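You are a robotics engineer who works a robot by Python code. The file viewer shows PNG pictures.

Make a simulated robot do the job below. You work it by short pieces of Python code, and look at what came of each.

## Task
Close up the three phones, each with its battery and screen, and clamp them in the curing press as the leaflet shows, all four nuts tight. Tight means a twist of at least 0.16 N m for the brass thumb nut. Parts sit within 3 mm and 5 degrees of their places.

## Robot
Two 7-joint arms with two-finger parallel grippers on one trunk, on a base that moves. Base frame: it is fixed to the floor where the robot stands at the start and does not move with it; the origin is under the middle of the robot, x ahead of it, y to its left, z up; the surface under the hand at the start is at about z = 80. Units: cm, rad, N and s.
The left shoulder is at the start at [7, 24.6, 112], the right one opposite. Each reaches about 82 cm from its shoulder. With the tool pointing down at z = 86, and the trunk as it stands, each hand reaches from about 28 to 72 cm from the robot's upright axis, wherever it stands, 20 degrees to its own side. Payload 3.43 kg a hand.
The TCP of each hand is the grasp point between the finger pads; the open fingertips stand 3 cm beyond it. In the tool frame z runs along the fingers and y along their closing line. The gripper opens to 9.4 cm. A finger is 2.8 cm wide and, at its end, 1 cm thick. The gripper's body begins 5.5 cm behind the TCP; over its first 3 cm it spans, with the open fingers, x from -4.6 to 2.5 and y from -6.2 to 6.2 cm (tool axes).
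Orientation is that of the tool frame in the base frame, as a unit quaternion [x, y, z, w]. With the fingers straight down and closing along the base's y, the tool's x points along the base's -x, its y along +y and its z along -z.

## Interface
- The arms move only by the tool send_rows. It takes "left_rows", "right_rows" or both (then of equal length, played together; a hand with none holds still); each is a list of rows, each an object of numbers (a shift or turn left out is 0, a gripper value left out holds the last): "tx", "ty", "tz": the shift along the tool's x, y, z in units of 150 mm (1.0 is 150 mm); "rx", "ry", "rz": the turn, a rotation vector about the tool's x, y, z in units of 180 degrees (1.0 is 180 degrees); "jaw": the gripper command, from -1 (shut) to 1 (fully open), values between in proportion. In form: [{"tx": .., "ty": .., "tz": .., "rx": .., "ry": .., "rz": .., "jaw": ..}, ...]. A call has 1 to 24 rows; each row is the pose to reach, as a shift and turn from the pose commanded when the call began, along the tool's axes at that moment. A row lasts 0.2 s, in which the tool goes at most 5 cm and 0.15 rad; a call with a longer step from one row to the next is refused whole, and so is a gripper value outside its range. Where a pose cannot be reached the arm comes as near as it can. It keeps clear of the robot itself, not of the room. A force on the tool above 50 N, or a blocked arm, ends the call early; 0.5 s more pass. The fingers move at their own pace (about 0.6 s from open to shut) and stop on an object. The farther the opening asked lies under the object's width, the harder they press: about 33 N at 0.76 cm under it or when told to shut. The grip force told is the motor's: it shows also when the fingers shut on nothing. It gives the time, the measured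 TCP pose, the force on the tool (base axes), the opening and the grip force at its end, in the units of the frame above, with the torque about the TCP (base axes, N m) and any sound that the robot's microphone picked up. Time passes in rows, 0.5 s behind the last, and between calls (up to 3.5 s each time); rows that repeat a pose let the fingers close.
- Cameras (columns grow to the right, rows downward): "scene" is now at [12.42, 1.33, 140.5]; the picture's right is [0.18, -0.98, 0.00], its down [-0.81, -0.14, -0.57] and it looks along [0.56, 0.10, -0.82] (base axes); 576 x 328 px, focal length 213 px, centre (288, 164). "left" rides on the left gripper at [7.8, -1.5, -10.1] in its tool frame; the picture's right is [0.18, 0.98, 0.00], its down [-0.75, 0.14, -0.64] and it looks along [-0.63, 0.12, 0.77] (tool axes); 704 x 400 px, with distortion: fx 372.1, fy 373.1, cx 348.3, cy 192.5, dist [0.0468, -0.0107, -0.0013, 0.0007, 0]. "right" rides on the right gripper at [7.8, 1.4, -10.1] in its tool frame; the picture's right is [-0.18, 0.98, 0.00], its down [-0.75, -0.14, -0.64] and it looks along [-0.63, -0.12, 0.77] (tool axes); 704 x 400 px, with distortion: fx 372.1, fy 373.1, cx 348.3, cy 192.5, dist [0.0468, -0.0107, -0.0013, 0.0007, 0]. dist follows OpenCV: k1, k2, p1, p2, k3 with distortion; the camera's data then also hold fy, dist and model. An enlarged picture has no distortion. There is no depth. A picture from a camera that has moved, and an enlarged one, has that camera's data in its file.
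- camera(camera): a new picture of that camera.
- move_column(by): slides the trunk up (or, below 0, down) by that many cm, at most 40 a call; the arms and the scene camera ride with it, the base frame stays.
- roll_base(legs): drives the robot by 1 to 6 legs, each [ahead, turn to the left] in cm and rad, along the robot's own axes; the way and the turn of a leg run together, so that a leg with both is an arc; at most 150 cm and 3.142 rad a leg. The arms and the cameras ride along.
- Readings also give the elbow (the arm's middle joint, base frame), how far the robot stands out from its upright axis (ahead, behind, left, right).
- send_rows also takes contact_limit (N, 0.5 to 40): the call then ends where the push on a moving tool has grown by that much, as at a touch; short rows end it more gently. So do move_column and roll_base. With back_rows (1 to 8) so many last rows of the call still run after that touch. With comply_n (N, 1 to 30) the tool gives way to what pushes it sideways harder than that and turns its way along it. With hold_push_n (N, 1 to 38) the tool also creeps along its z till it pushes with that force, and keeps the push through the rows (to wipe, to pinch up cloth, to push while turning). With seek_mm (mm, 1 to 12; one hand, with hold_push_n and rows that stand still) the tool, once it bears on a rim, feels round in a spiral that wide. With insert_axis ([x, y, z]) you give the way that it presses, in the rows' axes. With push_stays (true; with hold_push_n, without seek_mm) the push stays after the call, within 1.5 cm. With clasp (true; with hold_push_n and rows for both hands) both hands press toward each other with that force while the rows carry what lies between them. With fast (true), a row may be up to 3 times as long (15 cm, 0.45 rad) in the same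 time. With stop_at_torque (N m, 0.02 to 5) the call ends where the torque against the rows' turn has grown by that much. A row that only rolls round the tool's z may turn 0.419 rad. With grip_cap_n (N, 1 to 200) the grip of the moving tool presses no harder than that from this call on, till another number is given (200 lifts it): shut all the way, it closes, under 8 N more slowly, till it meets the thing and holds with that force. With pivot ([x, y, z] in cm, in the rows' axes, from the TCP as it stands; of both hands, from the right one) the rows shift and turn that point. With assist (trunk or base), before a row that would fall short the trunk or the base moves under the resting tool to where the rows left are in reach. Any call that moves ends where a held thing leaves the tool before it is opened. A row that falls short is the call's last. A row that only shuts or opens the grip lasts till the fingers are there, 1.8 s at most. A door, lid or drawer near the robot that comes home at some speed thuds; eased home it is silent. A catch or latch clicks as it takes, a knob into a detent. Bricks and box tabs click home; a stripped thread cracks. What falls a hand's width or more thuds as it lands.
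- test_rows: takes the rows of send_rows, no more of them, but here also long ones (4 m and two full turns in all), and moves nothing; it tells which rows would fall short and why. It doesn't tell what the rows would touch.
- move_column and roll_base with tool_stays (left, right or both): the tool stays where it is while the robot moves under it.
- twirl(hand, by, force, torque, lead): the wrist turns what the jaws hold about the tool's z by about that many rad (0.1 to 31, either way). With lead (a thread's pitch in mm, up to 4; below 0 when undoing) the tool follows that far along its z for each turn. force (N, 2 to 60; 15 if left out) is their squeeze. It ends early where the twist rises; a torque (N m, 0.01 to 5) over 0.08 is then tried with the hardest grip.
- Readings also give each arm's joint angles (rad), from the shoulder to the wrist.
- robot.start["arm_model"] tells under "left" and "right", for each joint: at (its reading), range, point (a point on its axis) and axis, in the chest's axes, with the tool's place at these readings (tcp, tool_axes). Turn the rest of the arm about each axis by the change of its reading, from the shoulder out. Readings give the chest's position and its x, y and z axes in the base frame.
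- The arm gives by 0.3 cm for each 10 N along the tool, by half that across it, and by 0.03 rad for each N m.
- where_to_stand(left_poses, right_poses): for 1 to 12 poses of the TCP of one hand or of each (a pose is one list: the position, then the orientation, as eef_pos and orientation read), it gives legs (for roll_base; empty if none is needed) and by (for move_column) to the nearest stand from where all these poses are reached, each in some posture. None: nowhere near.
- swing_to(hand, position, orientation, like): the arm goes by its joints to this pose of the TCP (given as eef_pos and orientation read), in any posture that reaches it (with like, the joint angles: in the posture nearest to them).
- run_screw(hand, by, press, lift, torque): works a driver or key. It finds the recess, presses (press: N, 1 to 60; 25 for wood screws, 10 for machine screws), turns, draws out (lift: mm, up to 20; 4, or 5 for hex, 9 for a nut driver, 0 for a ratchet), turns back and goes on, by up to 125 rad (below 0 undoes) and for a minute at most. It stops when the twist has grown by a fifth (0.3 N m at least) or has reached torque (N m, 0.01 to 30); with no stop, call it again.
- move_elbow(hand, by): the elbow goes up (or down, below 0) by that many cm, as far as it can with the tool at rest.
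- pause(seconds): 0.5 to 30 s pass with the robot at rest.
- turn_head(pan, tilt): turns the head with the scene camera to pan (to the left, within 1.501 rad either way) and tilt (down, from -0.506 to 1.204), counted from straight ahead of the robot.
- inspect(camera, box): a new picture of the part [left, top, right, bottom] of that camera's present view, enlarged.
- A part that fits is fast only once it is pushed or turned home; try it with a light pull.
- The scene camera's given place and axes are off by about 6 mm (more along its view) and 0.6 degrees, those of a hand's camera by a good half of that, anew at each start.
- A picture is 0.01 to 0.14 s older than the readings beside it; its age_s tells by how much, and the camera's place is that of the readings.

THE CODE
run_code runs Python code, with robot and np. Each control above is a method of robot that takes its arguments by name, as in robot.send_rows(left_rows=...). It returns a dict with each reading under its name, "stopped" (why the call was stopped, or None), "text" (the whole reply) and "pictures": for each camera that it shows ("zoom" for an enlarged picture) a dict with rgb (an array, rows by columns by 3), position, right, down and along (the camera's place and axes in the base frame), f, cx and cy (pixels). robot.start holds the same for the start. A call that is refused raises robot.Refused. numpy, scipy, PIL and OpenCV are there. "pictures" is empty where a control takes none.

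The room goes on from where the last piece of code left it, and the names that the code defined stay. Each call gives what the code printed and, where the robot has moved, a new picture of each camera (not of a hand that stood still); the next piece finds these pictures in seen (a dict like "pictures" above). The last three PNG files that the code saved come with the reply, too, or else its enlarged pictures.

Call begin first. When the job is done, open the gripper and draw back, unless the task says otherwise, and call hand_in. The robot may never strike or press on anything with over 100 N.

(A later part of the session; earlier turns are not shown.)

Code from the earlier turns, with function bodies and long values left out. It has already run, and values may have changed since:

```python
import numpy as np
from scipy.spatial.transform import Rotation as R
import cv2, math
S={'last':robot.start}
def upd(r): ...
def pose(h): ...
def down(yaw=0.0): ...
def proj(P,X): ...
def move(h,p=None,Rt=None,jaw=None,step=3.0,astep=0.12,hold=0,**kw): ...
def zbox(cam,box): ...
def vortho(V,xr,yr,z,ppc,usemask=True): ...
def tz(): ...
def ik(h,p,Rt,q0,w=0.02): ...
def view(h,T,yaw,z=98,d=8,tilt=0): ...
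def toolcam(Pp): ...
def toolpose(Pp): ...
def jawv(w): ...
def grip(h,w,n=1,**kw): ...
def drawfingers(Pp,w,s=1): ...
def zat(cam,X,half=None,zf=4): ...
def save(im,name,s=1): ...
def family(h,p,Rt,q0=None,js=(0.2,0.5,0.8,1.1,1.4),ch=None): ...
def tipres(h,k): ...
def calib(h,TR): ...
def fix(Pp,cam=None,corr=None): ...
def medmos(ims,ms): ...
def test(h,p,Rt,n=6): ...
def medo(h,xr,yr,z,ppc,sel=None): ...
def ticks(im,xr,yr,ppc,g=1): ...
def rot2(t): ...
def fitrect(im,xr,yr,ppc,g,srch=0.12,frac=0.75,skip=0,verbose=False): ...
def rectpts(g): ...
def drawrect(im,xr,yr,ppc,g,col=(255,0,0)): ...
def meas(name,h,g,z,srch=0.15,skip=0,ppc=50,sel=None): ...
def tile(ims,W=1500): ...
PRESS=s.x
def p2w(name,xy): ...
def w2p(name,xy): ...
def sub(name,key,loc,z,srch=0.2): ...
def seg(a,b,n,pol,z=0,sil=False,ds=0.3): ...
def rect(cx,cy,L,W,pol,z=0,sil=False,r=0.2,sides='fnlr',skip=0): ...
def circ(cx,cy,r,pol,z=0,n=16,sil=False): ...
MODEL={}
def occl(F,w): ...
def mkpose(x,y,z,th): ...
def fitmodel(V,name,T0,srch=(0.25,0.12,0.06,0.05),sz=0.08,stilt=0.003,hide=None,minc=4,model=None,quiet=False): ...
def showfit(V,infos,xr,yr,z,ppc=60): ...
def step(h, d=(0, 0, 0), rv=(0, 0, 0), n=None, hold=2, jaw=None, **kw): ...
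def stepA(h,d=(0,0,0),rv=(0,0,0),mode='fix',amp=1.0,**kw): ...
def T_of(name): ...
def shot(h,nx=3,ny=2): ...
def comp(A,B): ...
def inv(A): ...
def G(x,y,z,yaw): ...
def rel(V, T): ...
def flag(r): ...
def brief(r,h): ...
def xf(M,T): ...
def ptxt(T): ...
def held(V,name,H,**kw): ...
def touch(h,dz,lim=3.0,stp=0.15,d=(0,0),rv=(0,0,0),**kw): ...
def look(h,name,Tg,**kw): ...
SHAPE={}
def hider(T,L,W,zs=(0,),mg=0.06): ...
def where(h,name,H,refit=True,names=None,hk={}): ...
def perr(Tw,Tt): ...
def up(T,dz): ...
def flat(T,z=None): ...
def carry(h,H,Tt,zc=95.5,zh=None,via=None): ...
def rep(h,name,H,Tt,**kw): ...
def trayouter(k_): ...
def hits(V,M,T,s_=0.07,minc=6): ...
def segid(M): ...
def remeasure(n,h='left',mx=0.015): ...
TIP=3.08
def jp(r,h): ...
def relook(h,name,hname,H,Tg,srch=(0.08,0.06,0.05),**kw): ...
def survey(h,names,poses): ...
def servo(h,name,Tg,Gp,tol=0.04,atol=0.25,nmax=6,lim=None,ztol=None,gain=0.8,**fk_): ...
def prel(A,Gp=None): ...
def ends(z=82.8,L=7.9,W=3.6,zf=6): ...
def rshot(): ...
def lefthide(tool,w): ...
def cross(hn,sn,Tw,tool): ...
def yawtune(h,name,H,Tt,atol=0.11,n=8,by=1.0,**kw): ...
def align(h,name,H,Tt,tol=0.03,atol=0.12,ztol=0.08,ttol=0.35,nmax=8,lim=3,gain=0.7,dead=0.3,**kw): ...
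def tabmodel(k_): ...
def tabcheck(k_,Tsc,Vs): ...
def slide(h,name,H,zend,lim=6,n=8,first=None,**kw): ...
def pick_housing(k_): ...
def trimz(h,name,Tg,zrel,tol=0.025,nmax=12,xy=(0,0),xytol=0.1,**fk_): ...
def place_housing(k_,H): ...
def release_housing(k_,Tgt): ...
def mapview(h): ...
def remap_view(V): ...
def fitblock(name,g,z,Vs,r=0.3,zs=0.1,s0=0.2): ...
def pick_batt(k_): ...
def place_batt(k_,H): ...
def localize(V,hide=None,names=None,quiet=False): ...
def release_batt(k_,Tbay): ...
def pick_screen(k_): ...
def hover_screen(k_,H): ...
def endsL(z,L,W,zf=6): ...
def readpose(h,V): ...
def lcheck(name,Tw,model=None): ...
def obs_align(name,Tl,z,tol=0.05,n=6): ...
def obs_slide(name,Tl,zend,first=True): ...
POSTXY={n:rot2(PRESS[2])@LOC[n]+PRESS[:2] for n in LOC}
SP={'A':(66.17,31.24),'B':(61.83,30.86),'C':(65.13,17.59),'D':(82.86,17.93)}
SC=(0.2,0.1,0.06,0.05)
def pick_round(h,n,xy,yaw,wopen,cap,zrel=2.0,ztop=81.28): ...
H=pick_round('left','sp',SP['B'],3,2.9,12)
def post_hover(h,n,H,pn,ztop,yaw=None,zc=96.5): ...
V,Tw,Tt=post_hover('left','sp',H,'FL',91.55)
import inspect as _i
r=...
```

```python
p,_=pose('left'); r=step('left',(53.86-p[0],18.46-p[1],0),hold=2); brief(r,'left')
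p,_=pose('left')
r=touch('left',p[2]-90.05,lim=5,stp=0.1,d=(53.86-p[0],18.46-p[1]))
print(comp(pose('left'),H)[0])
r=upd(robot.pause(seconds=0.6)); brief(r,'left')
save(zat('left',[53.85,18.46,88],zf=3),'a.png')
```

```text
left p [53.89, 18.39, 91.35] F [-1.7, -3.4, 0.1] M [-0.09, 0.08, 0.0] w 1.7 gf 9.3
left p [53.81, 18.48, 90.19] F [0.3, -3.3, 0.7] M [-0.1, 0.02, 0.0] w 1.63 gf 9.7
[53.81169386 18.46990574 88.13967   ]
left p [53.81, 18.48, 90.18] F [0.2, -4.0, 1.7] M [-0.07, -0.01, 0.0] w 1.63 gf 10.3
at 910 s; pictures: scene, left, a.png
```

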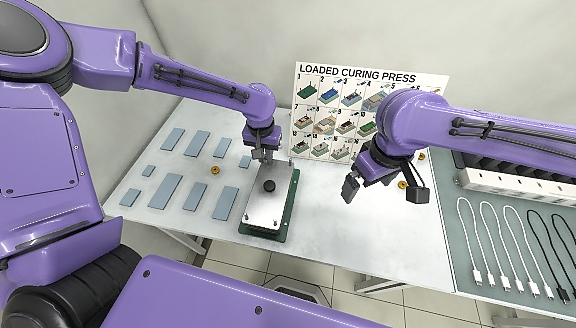

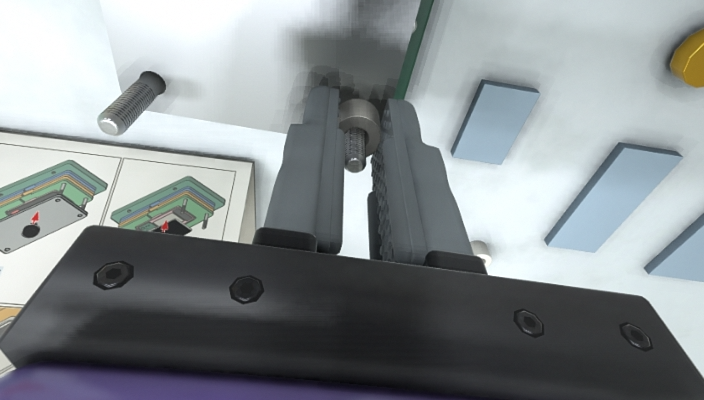

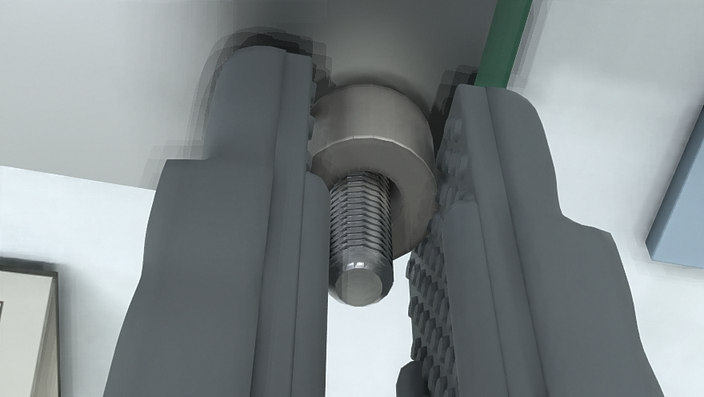

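```python
r=step('left',(0,-0.08,0),hold=2); brief(r,'left')
r=grip('left',2.9,3); brief(r,'left')
r=step('left',(0,0,4.5),n=5,hold=2,contact_limit=4); brief(r,'left')
V=shot('left')
T,info=fitmodel(V,'sp',mkpose(*POSTXY['FL'],88.08,3),srch=SC,sz=0.1,stilt=0.001); print(T[0])
c=T[0]; save(showfit(V,[info],(c[0]-3,c[0]+3),(c[1]-3,c[1]+3),c[2],100),'a.png')
save(zat('left',[53.85,18.46,88],zf=3),'b.png')
```

```text
left p [53.8, 18.47, 90.17] F [1.9, -1.8, 0.6] M [-0.09, -0.07, -0.01] w 1.63 gf 9.6
left p [53.84, 18.4, 90.09] F [0.6, 0.0, 1.0] M [-0.03, 0.04, -0.02] w 2.92 gf 0.0
left p [53.69, 18.5, 94.53] F [-1.4, -0.4, 0.5] M [0.03, 0.02, 0.0] w 2.92 gf 0.0
sp c [53.748 18.406 88.111] ypr [ 3. -0. -0.] n 50 / 60 inl 40 med 0.008 sd [0.026 0.007 0.064] 2.86
[53.74819202 18.40621235 88.11130113]
at 914 s; pictures: scene, left, a.png, b.png
```

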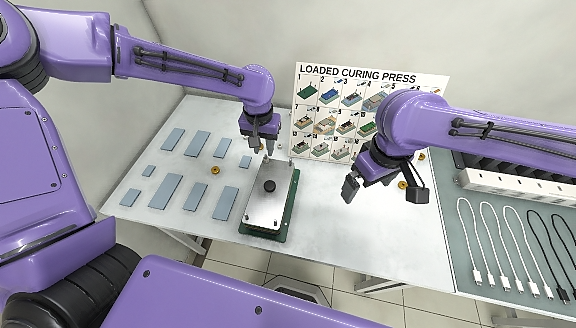

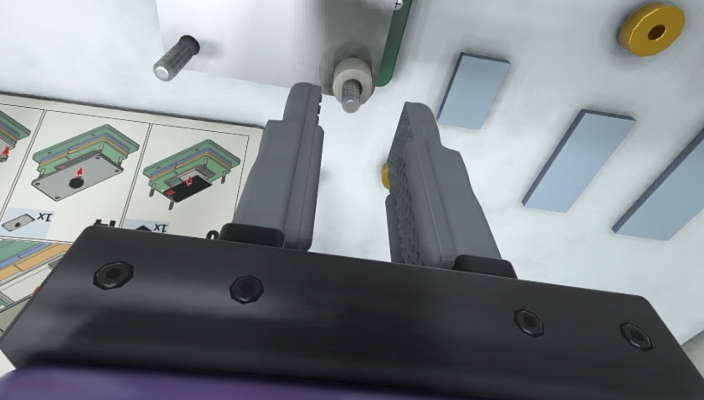

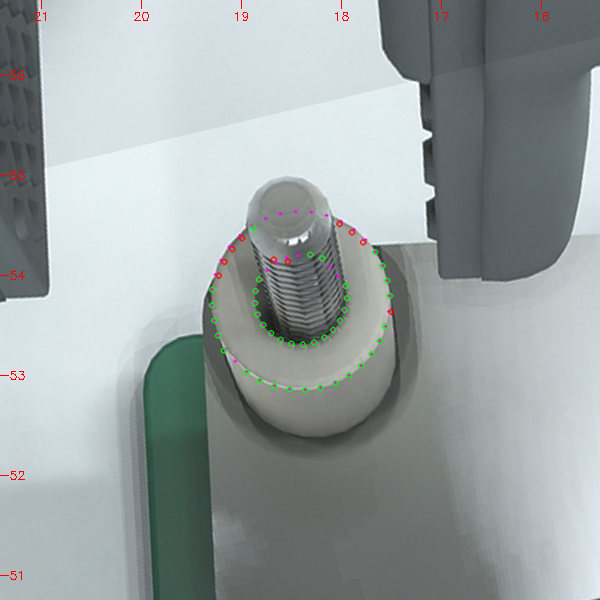

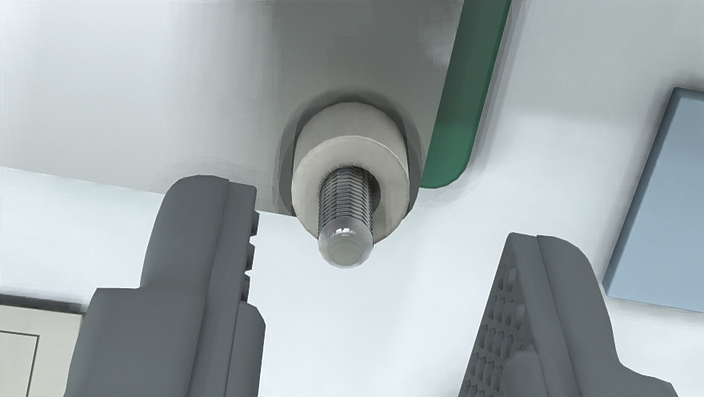

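```python
r=move('left',[53.7,18.5,97]); 
print(SP)
H=pick_round('left','sp',SP['A'],3,2.9,12)
```

```text
{'A': (66.17, 31.24), 'B': (61.83, 30.86), 'C': (65.13, 17.59), 'D': (82.86, 17.93)}
  q [2.044, 0.581, 0.583, 1.306, -0.579, -1.253, 0.749] elbow [37.56, 38.96, 120.9] out [65.5, 27.2, 46.8, 47.8]
  err [-0.281 -0.003 -2.147] [-0.09  0.01  0.1 ] inl 58 / 60
  err [ 0.043 -0.063 -0.009] [-0.08  0.04  0.08] inl 50 / 60
   [-0.038  0.065  3.808]   [0.018 0.032 1.973]
left p [66.33, 31.25, 83.29] F [-0.3, -0.3, 0.1] M [-0.01, 0.02, 0.02] w 1.69 gf 10.6
sp c [66.133 31.296 81.291] ypr [ 3. -0.  0.] n 40 / 40 inl 34 med 0.01 sd [0.024 0.01  0.042] 2.86
pos [0.065 -0.002 2.026] rot [0.03 0.08 -0.14]
left p [66.32, 31.25, 85.38] F [0.5, -0.1, 0.3] M [0.01, 0.0, -0.01] w 1.69 gf 10.0
pos [0.071 -0.001 2.024] rot [0.03 0.08 -0.14]
at 928 s; pictures: scene, left, a.png
```

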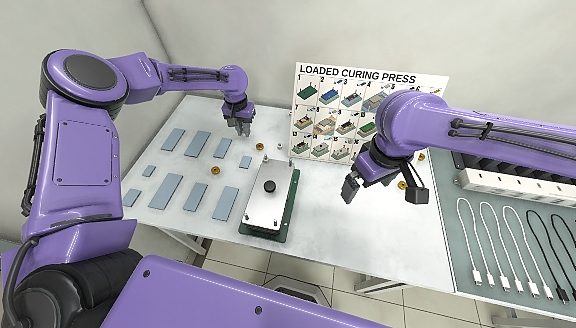

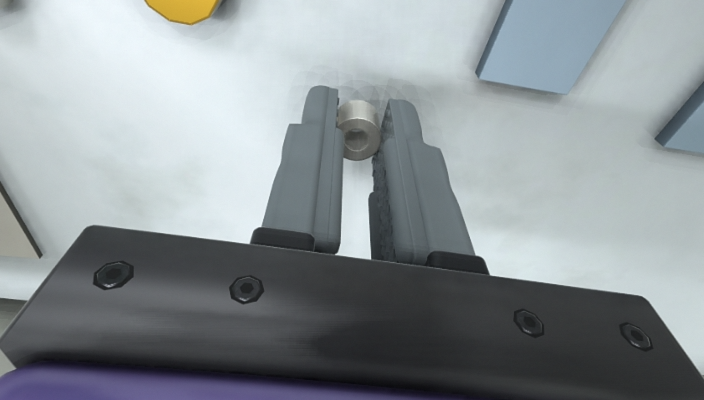

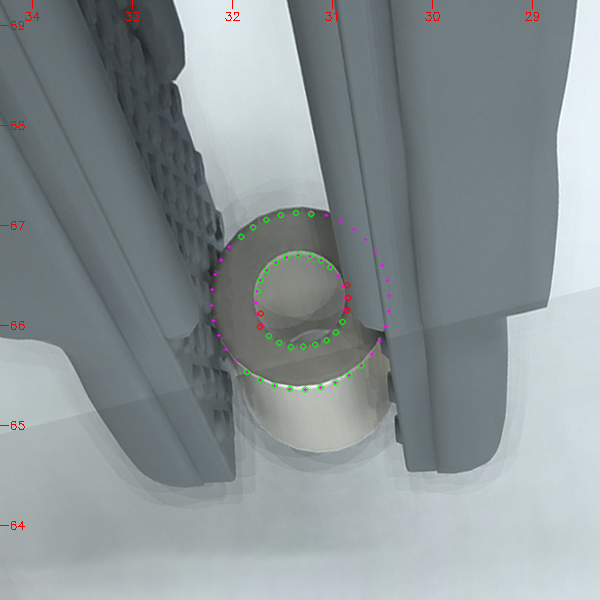

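```python
r=move('right',[45,-18,100])
r=move('left',[66.3,31.25,96.5],step=2.5); r=move('left',[55,22,96.5],step=2.5)
V,Tw,Tt=post_hover('left','sp',H,'FR',91.55)
save(zat('left',[*POSTXY['FR'],90],zf=3),'a.png')
```

```text
[2.405, 0.361, 0.717, 1.841, -0.499, -1.222, 1.309] [34.39, 32.97, 130.98]
  vis [-0.277 -0.086  2.831] [ 0.05 -0.04  0.25] read [-0.28 -0.05  2.87] map (59, array([0.01 , 0.004, 0.015]))
  vis [ 0.103  0.01  -0.053] [0.06 0.02 0.28] read [0.02 0.01 0.07] map (57, array([0.012, 0.004, 0.015]))
  vis [0.105 0.025 0.057] [ 0.01 -0.01  0.31] read [0.04 0.06 0.07] map (47, array([0.013, 0.004, 0.016]))
  vis [-0.025 -0.006  0.037] [0.09 0.02 0.29] read [-0.07 -0.07  0.05] map (51, array([0.011, 0.004, 0.015]))
at 938 s; pictures: scene, right, left, a.png
```

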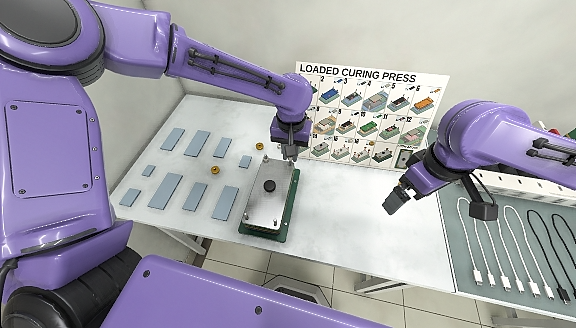

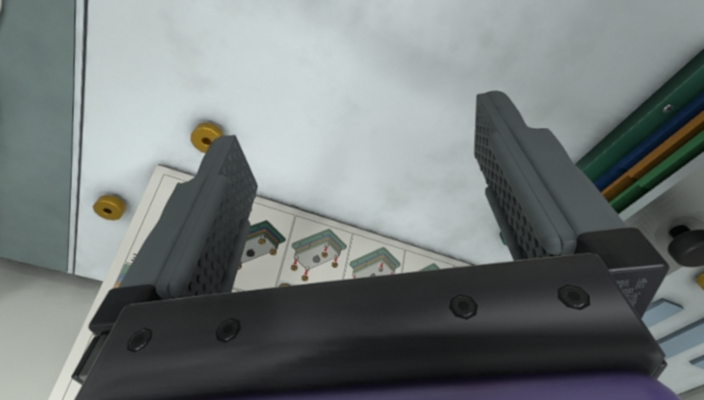

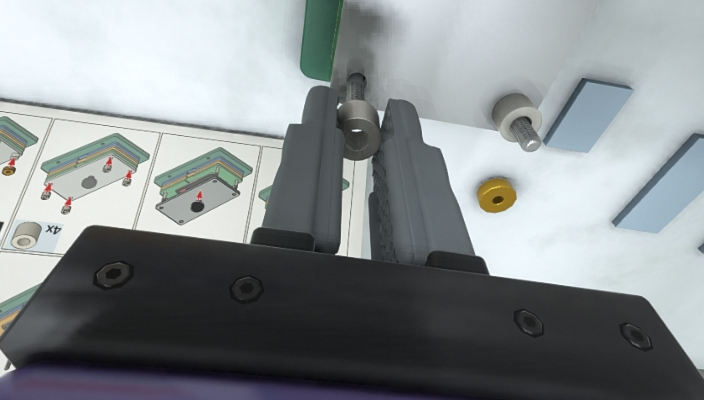

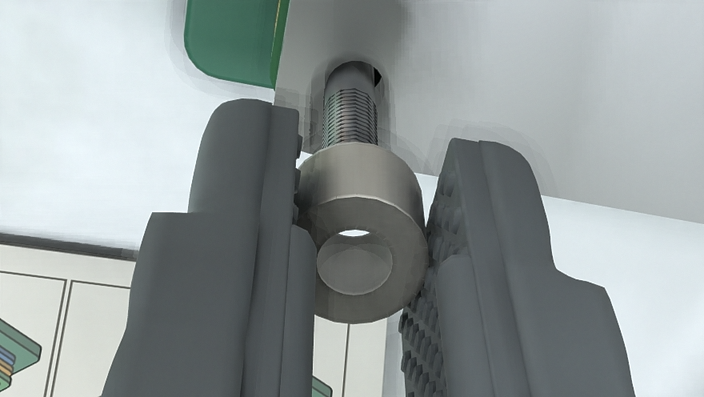

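```python
def slide_down(h,H,ztop,lim=4):
    for it in range(8):
        z=comp(pose(h),H)[0][2]; dz=z-ztop
        if dz<0.12: break
        F=np.array(S['last'][h+'_wrist_force']); d=np.clip(F[:2]*0.015*(np.abs(F[:2])>1.8),-0.08,0.08)
        r=touch(h,min(dz,1.2),lim=lim,stp=0.12,d=tuple(d))
        if r['stopped'] and r[h+'_wrist_force'][2]>3: print('bears'); break
    print('top',comp(pose(h),H)[0])
slide_down('left',H,88.05)
save(zat('left',[*POSTXY['FR'],88],zf=3),'a.png')
```

```text
left p [54.25, 10.8, 92.39] F [-0.7, 0.0, -0.1] M [0.01, 0.0, -0.02] w 1.69 gf 9.6
left p [54.35, 10.85, 91.46] F [0.3, 0.6, 0.2] M [0.01, -0.04, 0.0] w 1.69 gf 10.0
left p [54.3, 10.86, 90.12] F [-0.6, 0.3, 2.3] M [0.02, -0.02, -0.01] w 1.69 gf 9.9
top [54.23234886 10.85596474 88.09543443]
at 945 s; pictures: scene, left, a.png
```

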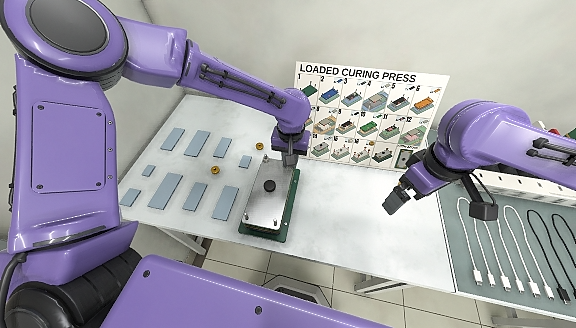

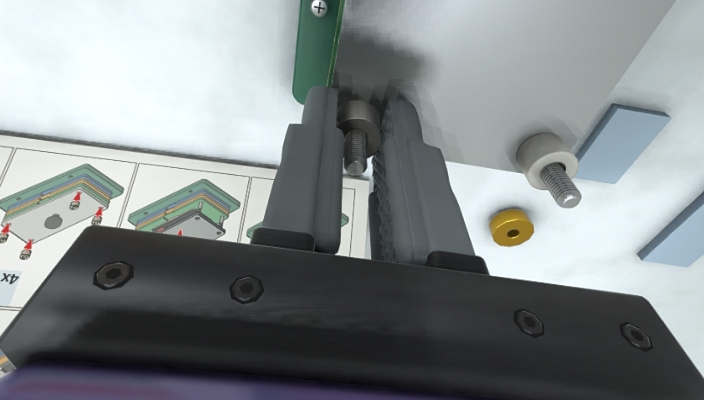

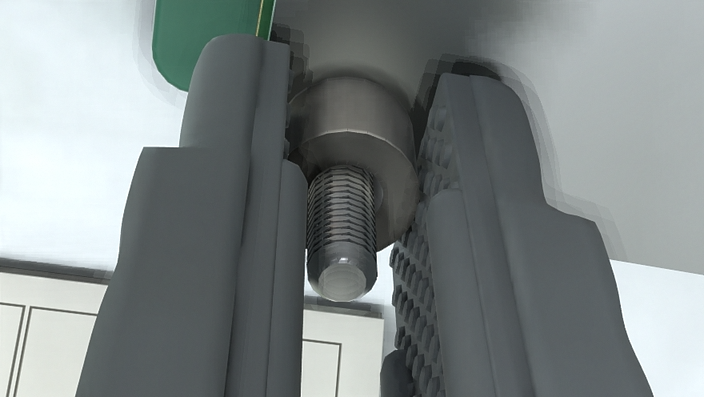

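```python
def release_round(h,pn,w=2.9,n='sp',ztop=88.08):
    r=grip(h,w,3); brief(r,h)
    r=step(h,(0,0,4.5),n=5,hold=2,contact_limit=4); brief(r,h)
    V=shot(h)
    T,info=fitmodel(V,n,mkpose(*POSTXY[pn],ztop,3),srch=SC,sz=0.1,stilt=0.001)
    c=T[0]; save(showfit(V,[info],(c[0]-3,c[0]+3),(c[1]-3,c[1]+3),c[2],100),'a.png'); return T
T=release_round('left','FR')
r=move('left',[54.2,10.9,97]); r=move('left',[58,27,97])
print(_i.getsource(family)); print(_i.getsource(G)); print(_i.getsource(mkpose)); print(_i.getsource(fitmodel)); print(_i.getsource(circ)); print(MODEL['sp'] if not isinstance(MODEL['sp'],(tuple,list)) else [type(x) for x in MODEL['sp']]); print(SHAPE['sp'],SC)
```

```text
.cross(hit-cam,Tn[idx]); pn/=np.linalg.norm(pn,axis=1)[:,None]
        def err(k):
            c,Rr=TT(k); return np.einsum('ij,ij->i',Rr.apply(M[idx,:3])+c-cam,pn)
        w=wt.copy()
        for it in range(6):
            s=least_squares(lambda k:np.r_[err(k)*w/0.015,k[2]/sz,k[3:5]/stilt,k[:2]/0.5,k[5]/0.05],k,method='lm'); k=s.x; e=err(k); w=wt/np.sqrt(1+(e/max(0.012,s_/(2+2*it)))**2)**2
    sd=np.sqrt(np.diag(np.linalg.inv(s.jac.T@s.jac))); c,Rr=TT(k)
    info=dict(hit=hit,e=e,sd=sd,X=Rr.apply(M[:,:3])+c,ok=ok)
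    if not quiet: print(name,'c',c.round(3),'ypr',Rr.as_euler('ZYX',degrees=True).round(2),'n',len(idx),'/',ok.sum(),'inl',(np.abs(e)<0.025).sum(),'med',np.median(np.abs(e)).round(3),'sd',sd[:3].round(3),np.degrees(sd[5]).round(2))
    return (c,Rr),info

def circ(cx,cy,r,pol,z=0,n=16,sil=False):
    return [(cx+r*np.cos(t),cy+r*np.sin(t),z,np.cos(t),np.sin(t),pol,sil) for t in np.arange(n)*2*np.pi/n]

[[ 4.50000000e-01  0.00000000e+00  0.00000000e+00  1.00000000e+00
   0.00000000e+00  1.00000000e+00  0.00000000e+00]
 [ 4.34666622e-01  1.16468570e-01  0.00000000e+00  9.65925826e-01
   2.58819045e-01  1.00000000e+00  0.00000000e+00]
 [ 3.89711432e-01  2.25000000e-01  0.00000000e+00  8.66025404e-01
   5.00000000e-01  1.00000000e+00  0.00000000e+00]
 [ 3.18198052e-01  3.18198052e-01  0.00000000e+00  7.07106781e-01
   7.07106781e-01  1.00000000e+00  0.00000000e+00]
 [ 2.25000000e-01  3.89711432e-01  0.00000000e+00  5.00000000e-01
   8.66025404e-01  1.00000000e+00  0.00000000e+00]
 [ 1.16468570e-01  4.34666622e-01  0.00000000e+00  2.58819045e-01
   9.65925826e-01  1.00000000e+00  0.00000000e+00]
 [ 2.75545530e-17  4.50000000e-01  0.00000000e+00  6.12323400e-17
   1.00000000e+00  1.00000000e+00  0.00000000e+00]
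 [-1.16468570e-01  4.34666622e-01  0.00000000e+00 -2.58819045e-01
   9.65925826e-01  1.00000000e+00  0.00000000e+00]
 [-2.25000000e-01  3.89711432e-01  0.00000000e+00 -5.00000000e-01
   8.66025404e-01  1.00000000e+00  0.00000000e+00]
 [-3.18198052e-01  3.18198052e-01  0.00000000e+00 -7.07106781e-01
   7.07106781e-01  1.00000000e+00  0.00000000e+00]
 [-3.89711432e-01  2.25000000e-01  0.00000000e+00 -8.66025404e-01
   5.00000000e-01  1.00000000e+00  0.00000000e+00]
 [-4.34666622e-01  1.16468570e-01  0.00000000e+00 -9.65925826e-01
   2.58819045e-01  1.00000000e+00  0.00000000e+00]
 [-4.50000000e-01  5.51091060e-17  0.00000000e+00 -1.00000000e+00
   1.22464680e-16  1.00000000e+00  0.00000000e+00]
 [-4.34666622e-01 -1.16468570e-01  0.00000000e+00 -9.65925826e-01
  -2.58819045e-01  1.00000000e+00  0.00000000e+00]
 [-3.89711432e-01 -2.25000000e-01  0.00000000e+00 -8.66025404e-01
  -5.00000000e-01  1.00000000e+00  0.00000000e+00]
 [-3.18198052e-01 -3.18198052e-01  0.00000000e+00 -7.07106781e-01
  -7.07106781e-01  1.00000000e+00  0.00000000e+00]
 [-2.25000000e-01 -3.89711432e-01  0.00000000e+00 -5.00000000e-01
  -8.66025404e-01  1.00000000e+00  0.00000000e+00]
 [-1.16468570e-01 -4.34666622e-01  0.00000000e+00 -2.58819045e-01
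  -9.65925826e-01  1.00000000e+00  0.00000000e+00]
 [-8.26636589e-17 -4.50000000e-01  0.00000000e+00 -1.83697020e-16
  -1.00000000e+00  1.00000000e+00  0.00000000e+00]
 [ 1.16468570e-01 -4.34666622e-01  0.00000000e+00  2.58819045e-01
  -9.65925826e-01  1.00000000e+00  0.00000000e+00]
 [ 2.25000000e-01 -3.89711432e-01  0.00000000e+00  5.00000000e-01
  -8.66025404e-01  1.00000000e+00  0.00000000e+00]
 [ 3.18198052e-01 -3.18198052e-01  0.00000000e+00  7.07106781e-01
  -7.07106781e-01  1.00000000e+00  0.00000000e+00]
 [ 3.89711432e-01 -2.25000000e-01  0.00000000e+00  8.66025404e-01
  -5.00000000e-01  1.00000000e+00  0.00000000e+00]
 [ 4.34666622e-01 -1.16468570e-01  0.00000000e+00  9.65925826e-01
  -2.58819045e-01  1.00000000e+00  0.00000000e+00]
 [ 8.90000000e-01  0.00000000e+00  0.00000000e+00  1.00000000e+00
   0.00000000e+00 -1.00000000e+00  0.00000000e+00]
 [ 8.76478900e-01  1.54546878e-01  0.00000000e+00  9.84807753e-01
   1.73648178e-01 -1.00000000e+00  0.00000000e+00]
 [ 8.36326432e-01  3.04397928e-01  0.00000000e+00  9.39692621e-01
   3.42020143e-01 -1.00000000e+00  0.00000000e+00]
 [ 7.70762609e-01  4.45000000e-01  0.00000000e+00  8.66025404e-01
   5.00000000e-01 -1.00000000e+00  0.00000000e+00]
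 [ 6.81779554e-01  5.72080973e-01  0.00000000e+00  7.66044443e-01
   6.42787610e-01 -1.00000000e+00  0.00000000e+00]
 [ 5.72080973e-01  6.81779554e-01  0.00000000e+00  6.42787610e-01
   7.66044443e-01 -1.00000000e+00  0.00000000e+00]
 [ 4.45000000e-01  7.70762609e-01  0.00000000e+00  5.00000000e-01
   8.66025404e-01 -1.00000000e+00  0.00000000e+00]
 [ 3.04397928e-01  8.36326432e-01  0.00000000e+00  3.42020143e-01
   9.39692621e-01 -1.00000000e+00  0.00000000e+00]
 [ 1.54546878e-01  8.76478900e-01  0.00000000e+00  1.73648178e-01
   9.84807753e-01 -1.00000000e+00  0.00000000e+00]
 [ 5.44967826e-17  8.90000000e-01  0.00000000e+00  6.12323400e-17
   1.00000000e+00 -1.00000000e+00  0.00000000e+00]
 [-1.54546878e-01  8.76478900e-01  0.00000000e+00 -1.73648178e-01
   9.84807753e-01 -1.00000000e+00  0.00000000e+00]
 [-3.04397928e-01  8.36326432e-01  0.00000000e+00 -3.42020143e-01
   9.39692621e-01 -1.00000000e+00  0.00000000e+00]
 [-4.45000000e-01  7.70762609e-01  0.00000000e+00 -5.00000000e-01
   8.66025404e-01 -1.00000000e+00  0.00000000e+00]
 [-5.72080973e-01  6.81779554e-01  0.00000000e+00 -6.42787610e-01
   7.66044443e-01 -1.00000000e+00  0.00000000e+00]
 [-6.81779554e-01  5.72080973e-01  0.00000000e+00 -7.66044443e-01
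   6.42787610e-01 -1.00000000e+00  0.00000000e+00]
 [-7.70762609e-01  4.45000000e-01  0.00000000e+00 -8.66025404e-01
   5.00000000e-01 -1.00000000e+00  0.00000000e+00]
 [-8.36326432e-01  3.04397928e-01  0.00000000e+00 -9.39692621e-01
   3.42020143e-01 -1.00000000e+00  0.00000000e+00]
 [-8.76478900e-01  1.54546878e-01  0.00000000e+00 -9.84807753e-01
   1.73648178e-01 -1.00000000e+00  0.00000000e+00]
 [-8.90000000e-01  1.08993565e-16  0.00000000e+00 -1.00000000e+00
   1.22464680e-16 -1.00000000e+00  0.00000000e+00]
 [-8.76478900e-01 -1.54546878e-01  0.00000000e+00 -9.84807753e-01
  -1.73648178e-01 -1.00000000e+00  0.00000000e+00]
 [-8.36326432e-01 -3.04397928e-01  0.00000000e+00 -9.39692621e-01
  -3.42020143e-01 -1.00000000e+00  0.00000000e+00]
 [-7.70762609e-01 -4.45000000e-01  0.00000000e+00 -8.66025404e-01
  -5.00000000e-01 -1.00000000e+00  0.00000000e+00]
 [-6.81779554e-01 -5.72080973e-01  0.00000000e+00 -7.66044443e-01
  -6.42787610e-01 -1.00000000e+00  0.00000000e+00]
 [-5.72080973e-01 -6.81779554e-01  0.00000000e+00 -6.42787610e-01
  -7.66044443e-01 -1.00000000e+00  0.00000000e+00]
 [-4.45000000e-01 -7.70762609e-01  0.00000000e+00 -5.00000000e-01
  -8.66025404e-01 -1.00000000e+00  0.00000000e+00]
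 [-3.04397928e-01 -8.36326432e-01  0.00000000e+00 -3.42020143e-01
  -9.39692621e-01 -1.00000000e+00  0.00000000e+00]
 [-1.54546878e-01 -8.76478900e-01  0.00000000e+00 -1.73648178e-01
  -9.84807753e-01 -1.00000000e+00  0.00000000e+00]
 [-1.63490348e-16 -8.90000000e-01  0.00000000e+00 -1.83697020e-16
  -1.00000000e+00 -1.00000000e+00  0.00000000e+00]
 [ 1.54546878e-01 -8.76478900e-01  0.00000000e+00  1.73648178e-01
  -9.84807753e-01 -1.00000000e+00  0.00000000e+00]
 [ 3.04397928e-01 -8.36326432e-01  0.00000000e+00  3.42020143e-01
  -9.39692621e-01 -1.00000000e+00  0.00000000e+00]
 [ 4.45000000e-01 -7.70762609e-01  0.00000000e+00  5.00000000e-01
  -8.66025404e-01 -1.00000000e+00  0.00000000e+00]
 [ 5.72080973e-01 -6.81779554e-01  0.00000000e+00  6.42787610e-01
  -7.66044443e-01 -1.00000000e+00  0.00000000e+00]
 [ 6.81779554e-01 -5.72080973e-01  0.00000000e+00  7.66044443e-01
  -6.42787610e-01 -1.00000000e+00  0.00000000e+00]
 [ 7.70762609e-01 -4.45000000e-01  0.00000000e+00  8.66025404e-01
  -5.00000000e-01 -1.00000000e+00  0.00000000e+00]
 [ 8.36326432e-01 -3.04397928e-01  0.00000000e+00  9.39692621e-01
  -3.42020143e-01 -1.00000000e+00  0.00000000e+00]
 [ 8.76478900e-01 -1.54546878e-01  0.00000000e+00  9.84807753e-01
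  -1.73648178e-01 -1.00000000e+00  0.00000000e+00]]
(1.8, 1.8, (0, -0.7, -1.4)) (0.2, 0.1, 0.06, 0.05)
at 951 s; pictures: scene, left, a.png
```

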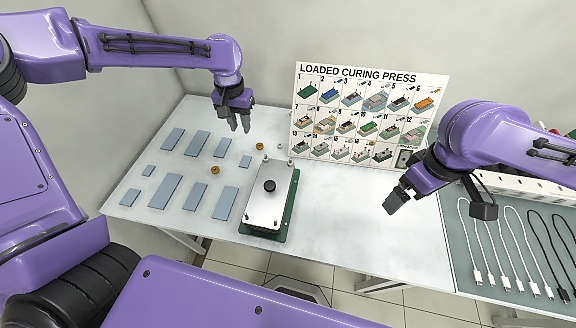

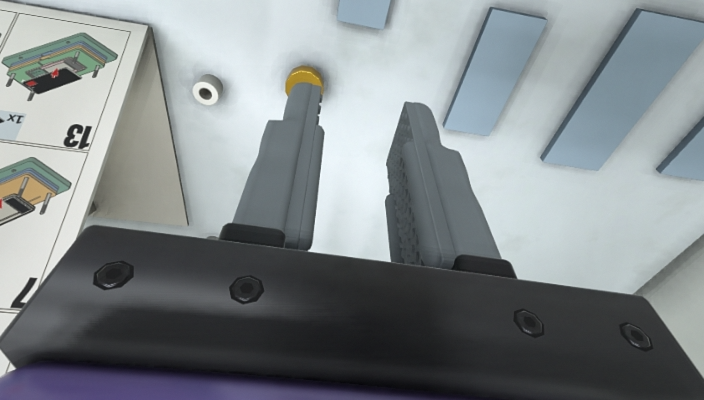

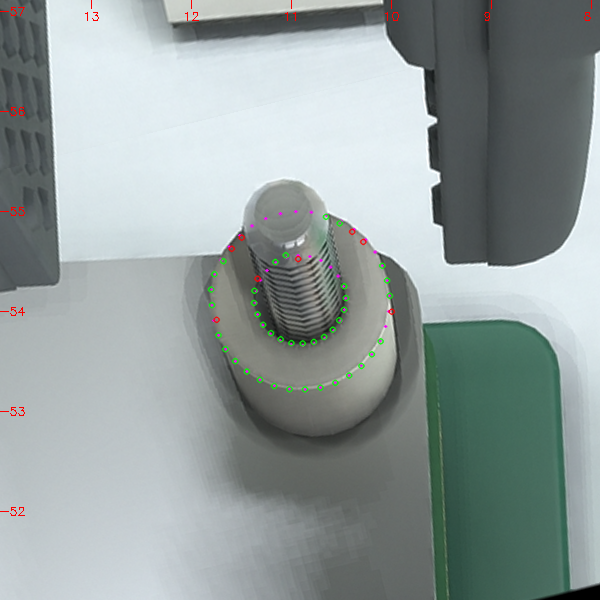

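```python
def Gt(yaw,t,back=0,s=0.45,clr=0.17,htop=1.4):
    Rg=down(yaw)*R.from_euler('y',-t,degrees=True); f=np.array([np.cos(np.radians(yaw)),np.sin(np.radians(yaw)),0])
    tip=s*f+[0,0,-htop+clr+1.4*np.sin(np.radians(t))]
    return (tip-(TIP+back)*Rg.apply([0,0,1]),Rg)
TC=mkpose(*SP['C'],81.28,0)
g8=comp(TC,Gt(-86,24,12)); g0=comp(TC,Gt(-86,24,0)); print(g8[0],g0[0])
test('left',g8[0],g8[1],12); test('left',g0[0],g0[1],12)
```

```text
[64.7335329  23.25974364 94.3956968 ] [65.07400307 18.3907934  83.43315131]
every row is in reach
every row is in reach
at 951 s; pictures: scene
```

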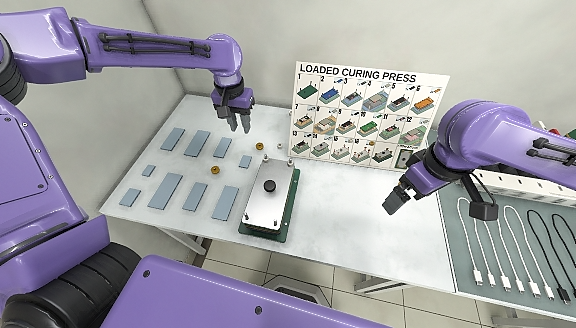

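```python
r=move('left',[62,29,96],g8[1],astep=0.11); jp(r,'left')
g6=comp(TC,Gt(-86,24,6))
r=move('left',g8[0],g8[1],step=2,contact_limit=4); r=move('left',g6[0],g6[1],step=1.5,hold=1,contact_limit=4); jp(r,'left'); brief(r,'left')
V=shot('left'); T,info=fitmodel(V,'sp',TC,srch=SC,sz=0.05,stilt=0.001)
c=T[0]; save(showfit(V,[info],(c[0]-4,c[0]+4),(c[1]-4,c[1]+4),c[2],80),'a.png')
save(zat('scene',[65,18,88],zf=4),'b.png')
```

```text
q [2.061, 0.993, 0.958, 1.529, -0.496, -1.443, -0.768] elbow [30.31, 47.77, 118.69] out [60.7, 27.2, 55.0, 54.7]
  q [1.857, 0.77, 0.993, 1.436, -0.576, -1.19, -0.789] elbow [35.83, 43.0, 116.37] out [63.5, 27.2, 50.8, 54.7]
left p [64.99, 20.63, 89.17] F [1.5, 0.5, 0.0] M [0.01, 0.07, 0.02] w 2.93 gf 0.0
sp c [65.102 17.667 81.274] ypr [ 0. -0.  0.] n 60 / 60 inl 52 med 0.0 sd [0.007 0.039 0.038] 2.86
at 960 s; pictures: scene, left, a.png, b.png
```

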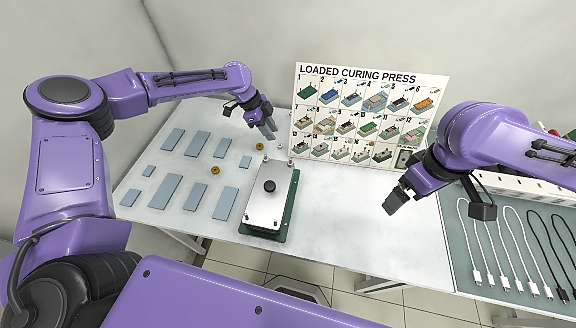

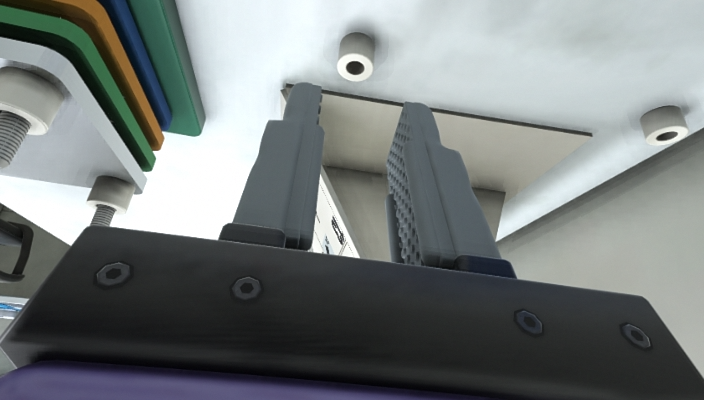

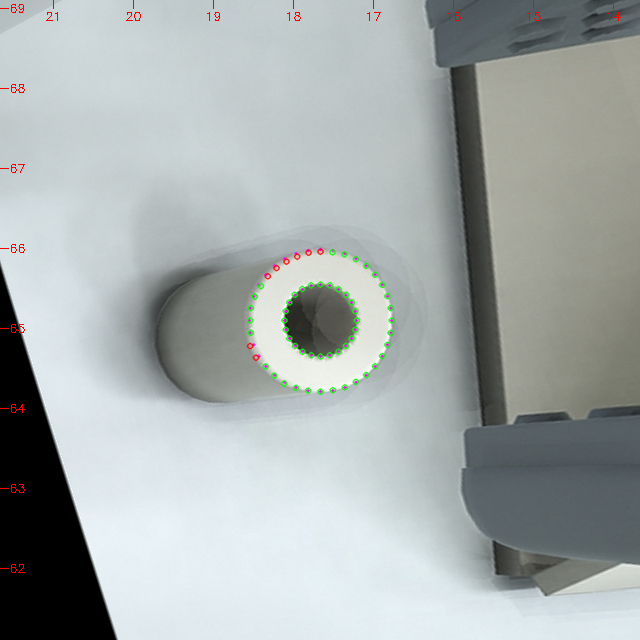

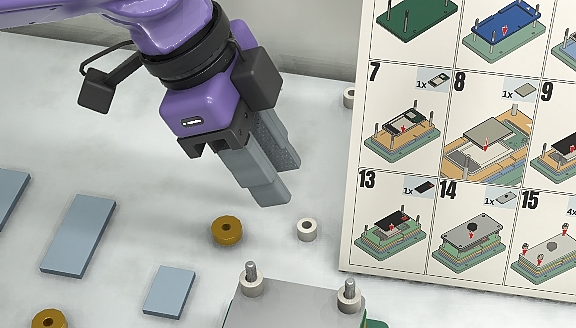

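```python
def pick_tilt(h,n,T0,yaw,t,cap,**gk):
    V,T,info=servo(h,n,T0,Gt(yaw,t,2.2,**gk),tol=0.1,atol=0.6,lim=3,srch=SC,sz=0.05,stilt=0.001)
    T1=mkpose(T[0][0],T[0][1],T0[0][2],0)
    V,T,info=servo(h,n,T1,Gt(yaw,t,0,**gk),tol=0.08,ztol=0.1,atol=0.6,lim=3,srch=SC,sz=0.05,stilt=0.001)
    brief(S['last'],h)
    c=T[0]; save(showfit(V,[info],(c[0]-3,c[0]+3),(c[1]-3,c[1]+3),c[2],100),'a.png')
    return T
def close_lift(h,n,T,cap,lift=(0,0,2)):
    r=grip(h,0,2,grip_cap_n=cap); r=grip(h,0,3); brief(r,h)
    V=shot(h); T,info=fitmodel(V,n,T,srch=SC,sz=0.05,stilt=0.001); H=inv(rel(V,T)); print(prel(inv(H)))
    r=step(h,lift,n=5,hold=2,contact_limit=4); brief(r,h)
    V=shot(h); T,H,info=held(V,n,H,srch=(0.1,0.05),sz=0.03,stilt=0.001); print(prel(inv(H)))
    c=T[0]; save(showfit(V,[info],(c[0]-3,c[0]+3),(c[1]-3,c[1]+3),c[2],100),'c.png'); return H
T=pick_tilt('left','sp',mkpose(65.1,17.66,81.28,0),-86,24,12)
save(zat('scene',[65,18,86],zf=5),'b.png')
```

```text
err [ 0.046 -1.527 -3.477] [ 0.23 -0.05 -0.04] inl 52 / 60
  err [ 0.138 -0.144 -0.172] [ 0.21  0.51 -0.06] inl 52 / 60
  err [0.059 0.081 0.006] [-0.2  -0.26 -0.12] inl 50 / 60
  err [ 0.121 -0.818 -2.008] [-0.2  -0.26 -0.1 ] inl 49 / 60
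  err [-0.155  0.107  0.106] [-0.35 -0.17 -0.08] inl 50 / 60
  err [-0.01   0.009  0.019] [ 0.08  0.44 -0.07] inl 53 / 60
left p [65.11, 18.24, 83.42] F [0.0, 0.6, -0.8] M [-0.01, -0.01, 0.01] w 2.93 gf 0.0
at 965 s; pictures: scene, left, a.png, b.png
```

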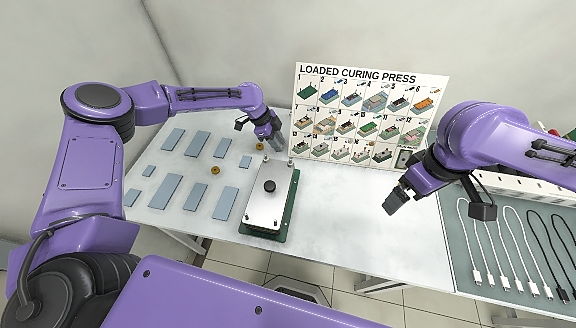

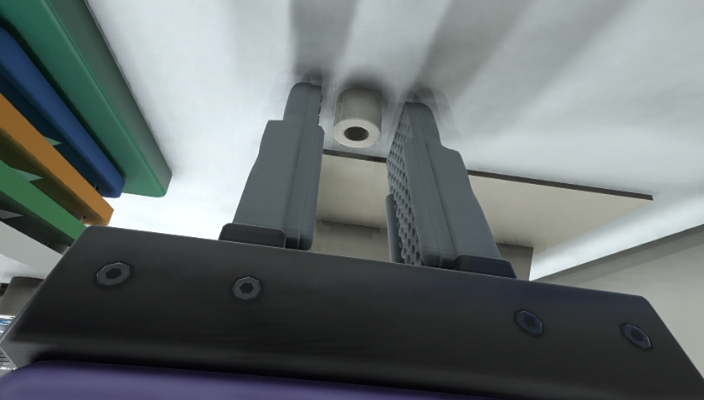

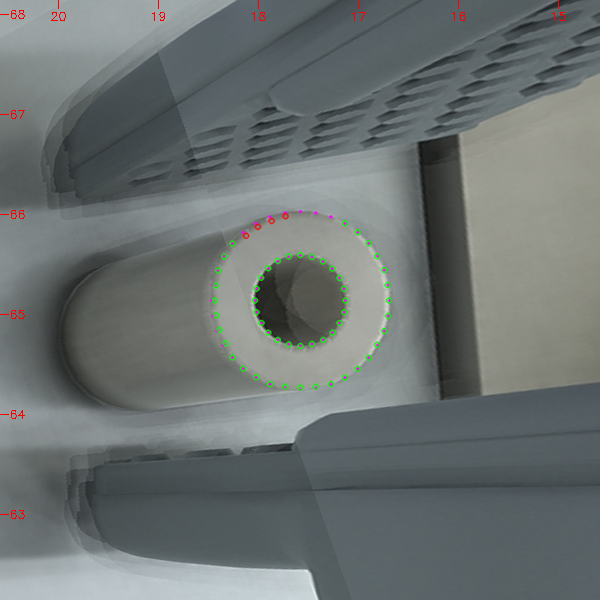

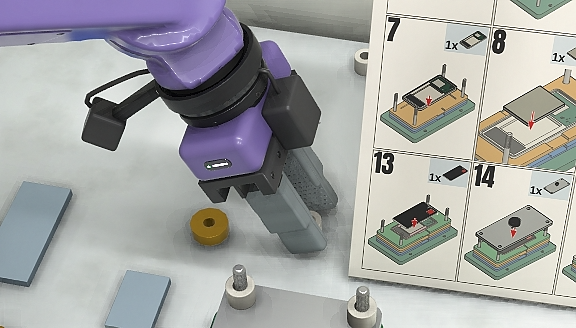

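```python
H=close_lift('left','sp',T,12,lift=(0,0.6,2))
print(comp(pose('left'),H)[0], comp(pose('left'),H)[1].as_euler('ZYX',degrees=True))
```

```text
left p [65.14, 18.33, 83.52] F [0.0, 0.7, 0.4] M [-0.01, -0.02, 0.02] w 1.7 gf 9.9
sp c [65.157 17.539 81.283] ypr [-0. -0.  0.] n 40 / 40 inl 39 med 0.006 sd [0.013 0.057 0.04 ] 2.86
pos [-0.089 0.868 2.222] rot [-17.73 -19.78 -84.76]
left p [65.13, 18.94, 85.45] F [0.3, 0.3, 0.5] M [0.0, 0.01, 0.0] w 1.7 gf 9.5
pos [-0.077 0.892 2.227] rot [-17.73 -19.79 -84.73]
[65.19990491 18.04701626 83.22348744] [ 0.05525956  0.19403421 -0.03594784]
at 969 s; pictures: scene, left, c.png
```

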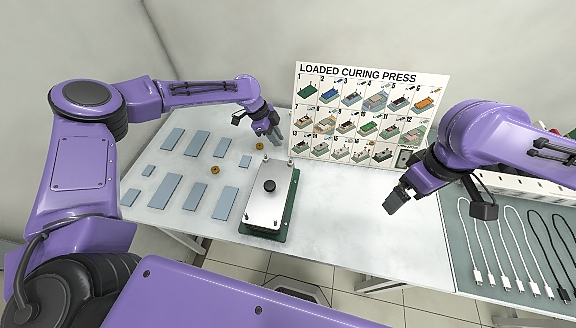

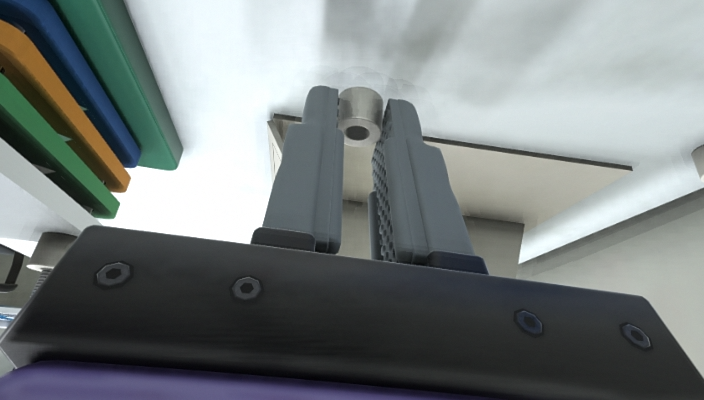

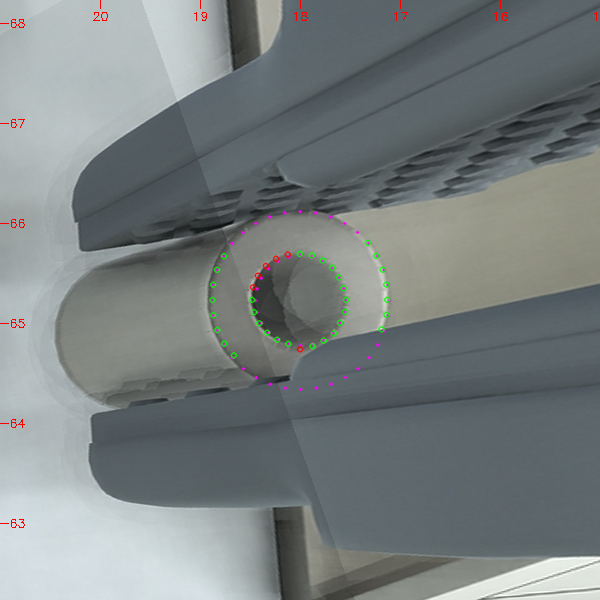

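```python
r=move('left',[64,26,95],step=2); 
Z=zbox('scene',[100,90,340,227])
im=vortho(dict(full=Z,tiles=[Z]),(28,85),(5,62),80.3,14) if False else None
save(Z,'a.png',1.5)
for name,uv in dict(a=(0,0)).items(): pass
im=Z['rgb'].copy(); im=cv2.resize(im,None,fx=2,fy=2,interpolation=cv2.INTER_CUBIC)
for x in range(35,86,5):
    for y in range(20,46,5):
        u=proj(Z,np.array([x,y,79.9]))*2; cv2.circle(im,tuple(int(round(k)) for k in u),2,(255,0,0),-1)
        if y in(25,45): cv2.putText(im,f'{x},{y}',(int(u[0])+3,int(u[1])),0,0.35,(255,0,0))
save(im,'a.png')
```

```text
at 971 s; pictures: scene, left, a.png
```

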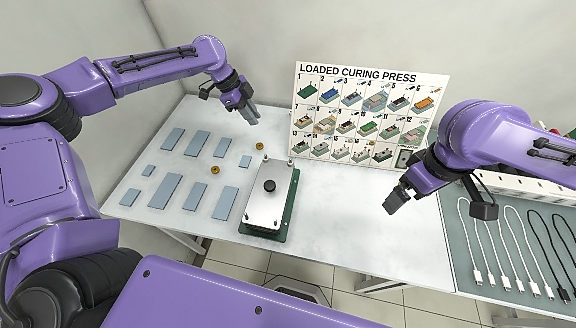

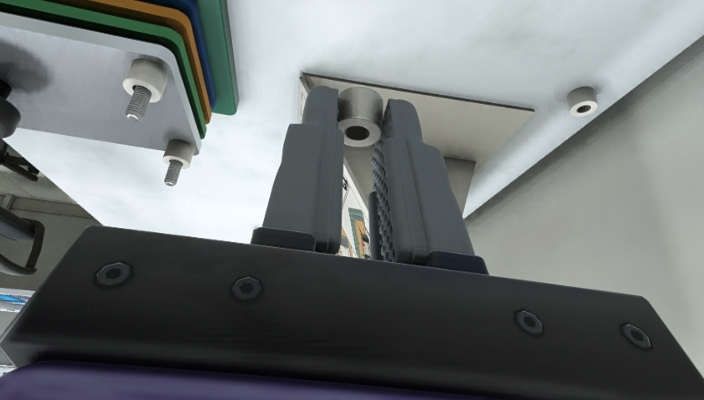

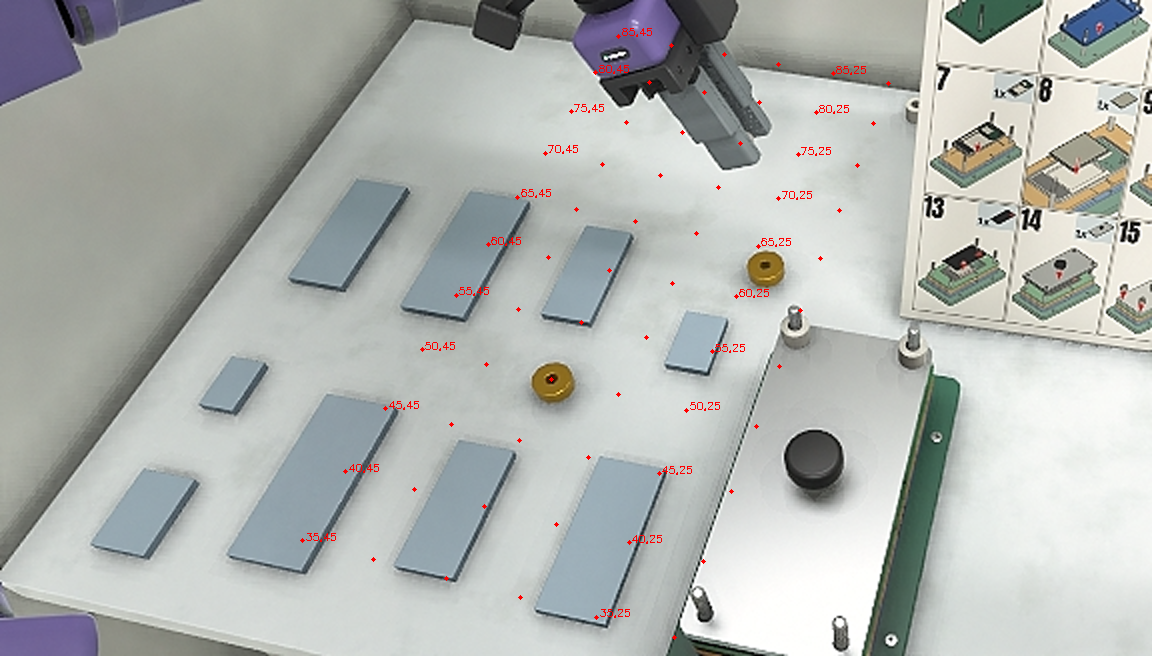

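```python
def set_down(h,H,xy,yaw,w=2.9,n='sp',zc=95,ztop=81.28):
    Tt=mkpose(xy[0],xy[1],ztop+1.0,yaw); tg=comp(Tt,inv(H))
    r=move(h,[tg[0][0],tg[0][1],zc],tg[1],step=2.5,astep=0.1); jp(r,h)
    r=move(h,tg[0],tg[1],step=1.5,hold=2,contact_limit=4)
    if r['stopped']: return r
    print(comp(pose(h),H)[0])
    r=touch(h,comp(pose(h),H)[0][2]-ztop+0.25,lim=2.5,stp=0.08); print(comp(pose(h),H)[0]); return r
r=set_down('left',H,(49.2,29),0)
```

```text
q [2.292, 1.478, 0.848, 2.073, -0.728, -1.531, -0.539] elbow [18.82, 53.44, 113.53] out [47.6, 27.2, 60.1, 54.7]
[49.12205781 28.96084997 82.09275901]
left p [49.08, 29.84, 83.42] F [-0.1, 0.0, 2.4] M [-0.03, 0.02, -0.01] w 1.7 gf 9.9
[49.1757947  28.9547958  81.19134531]
at 981 s; pictures: scene, left
```

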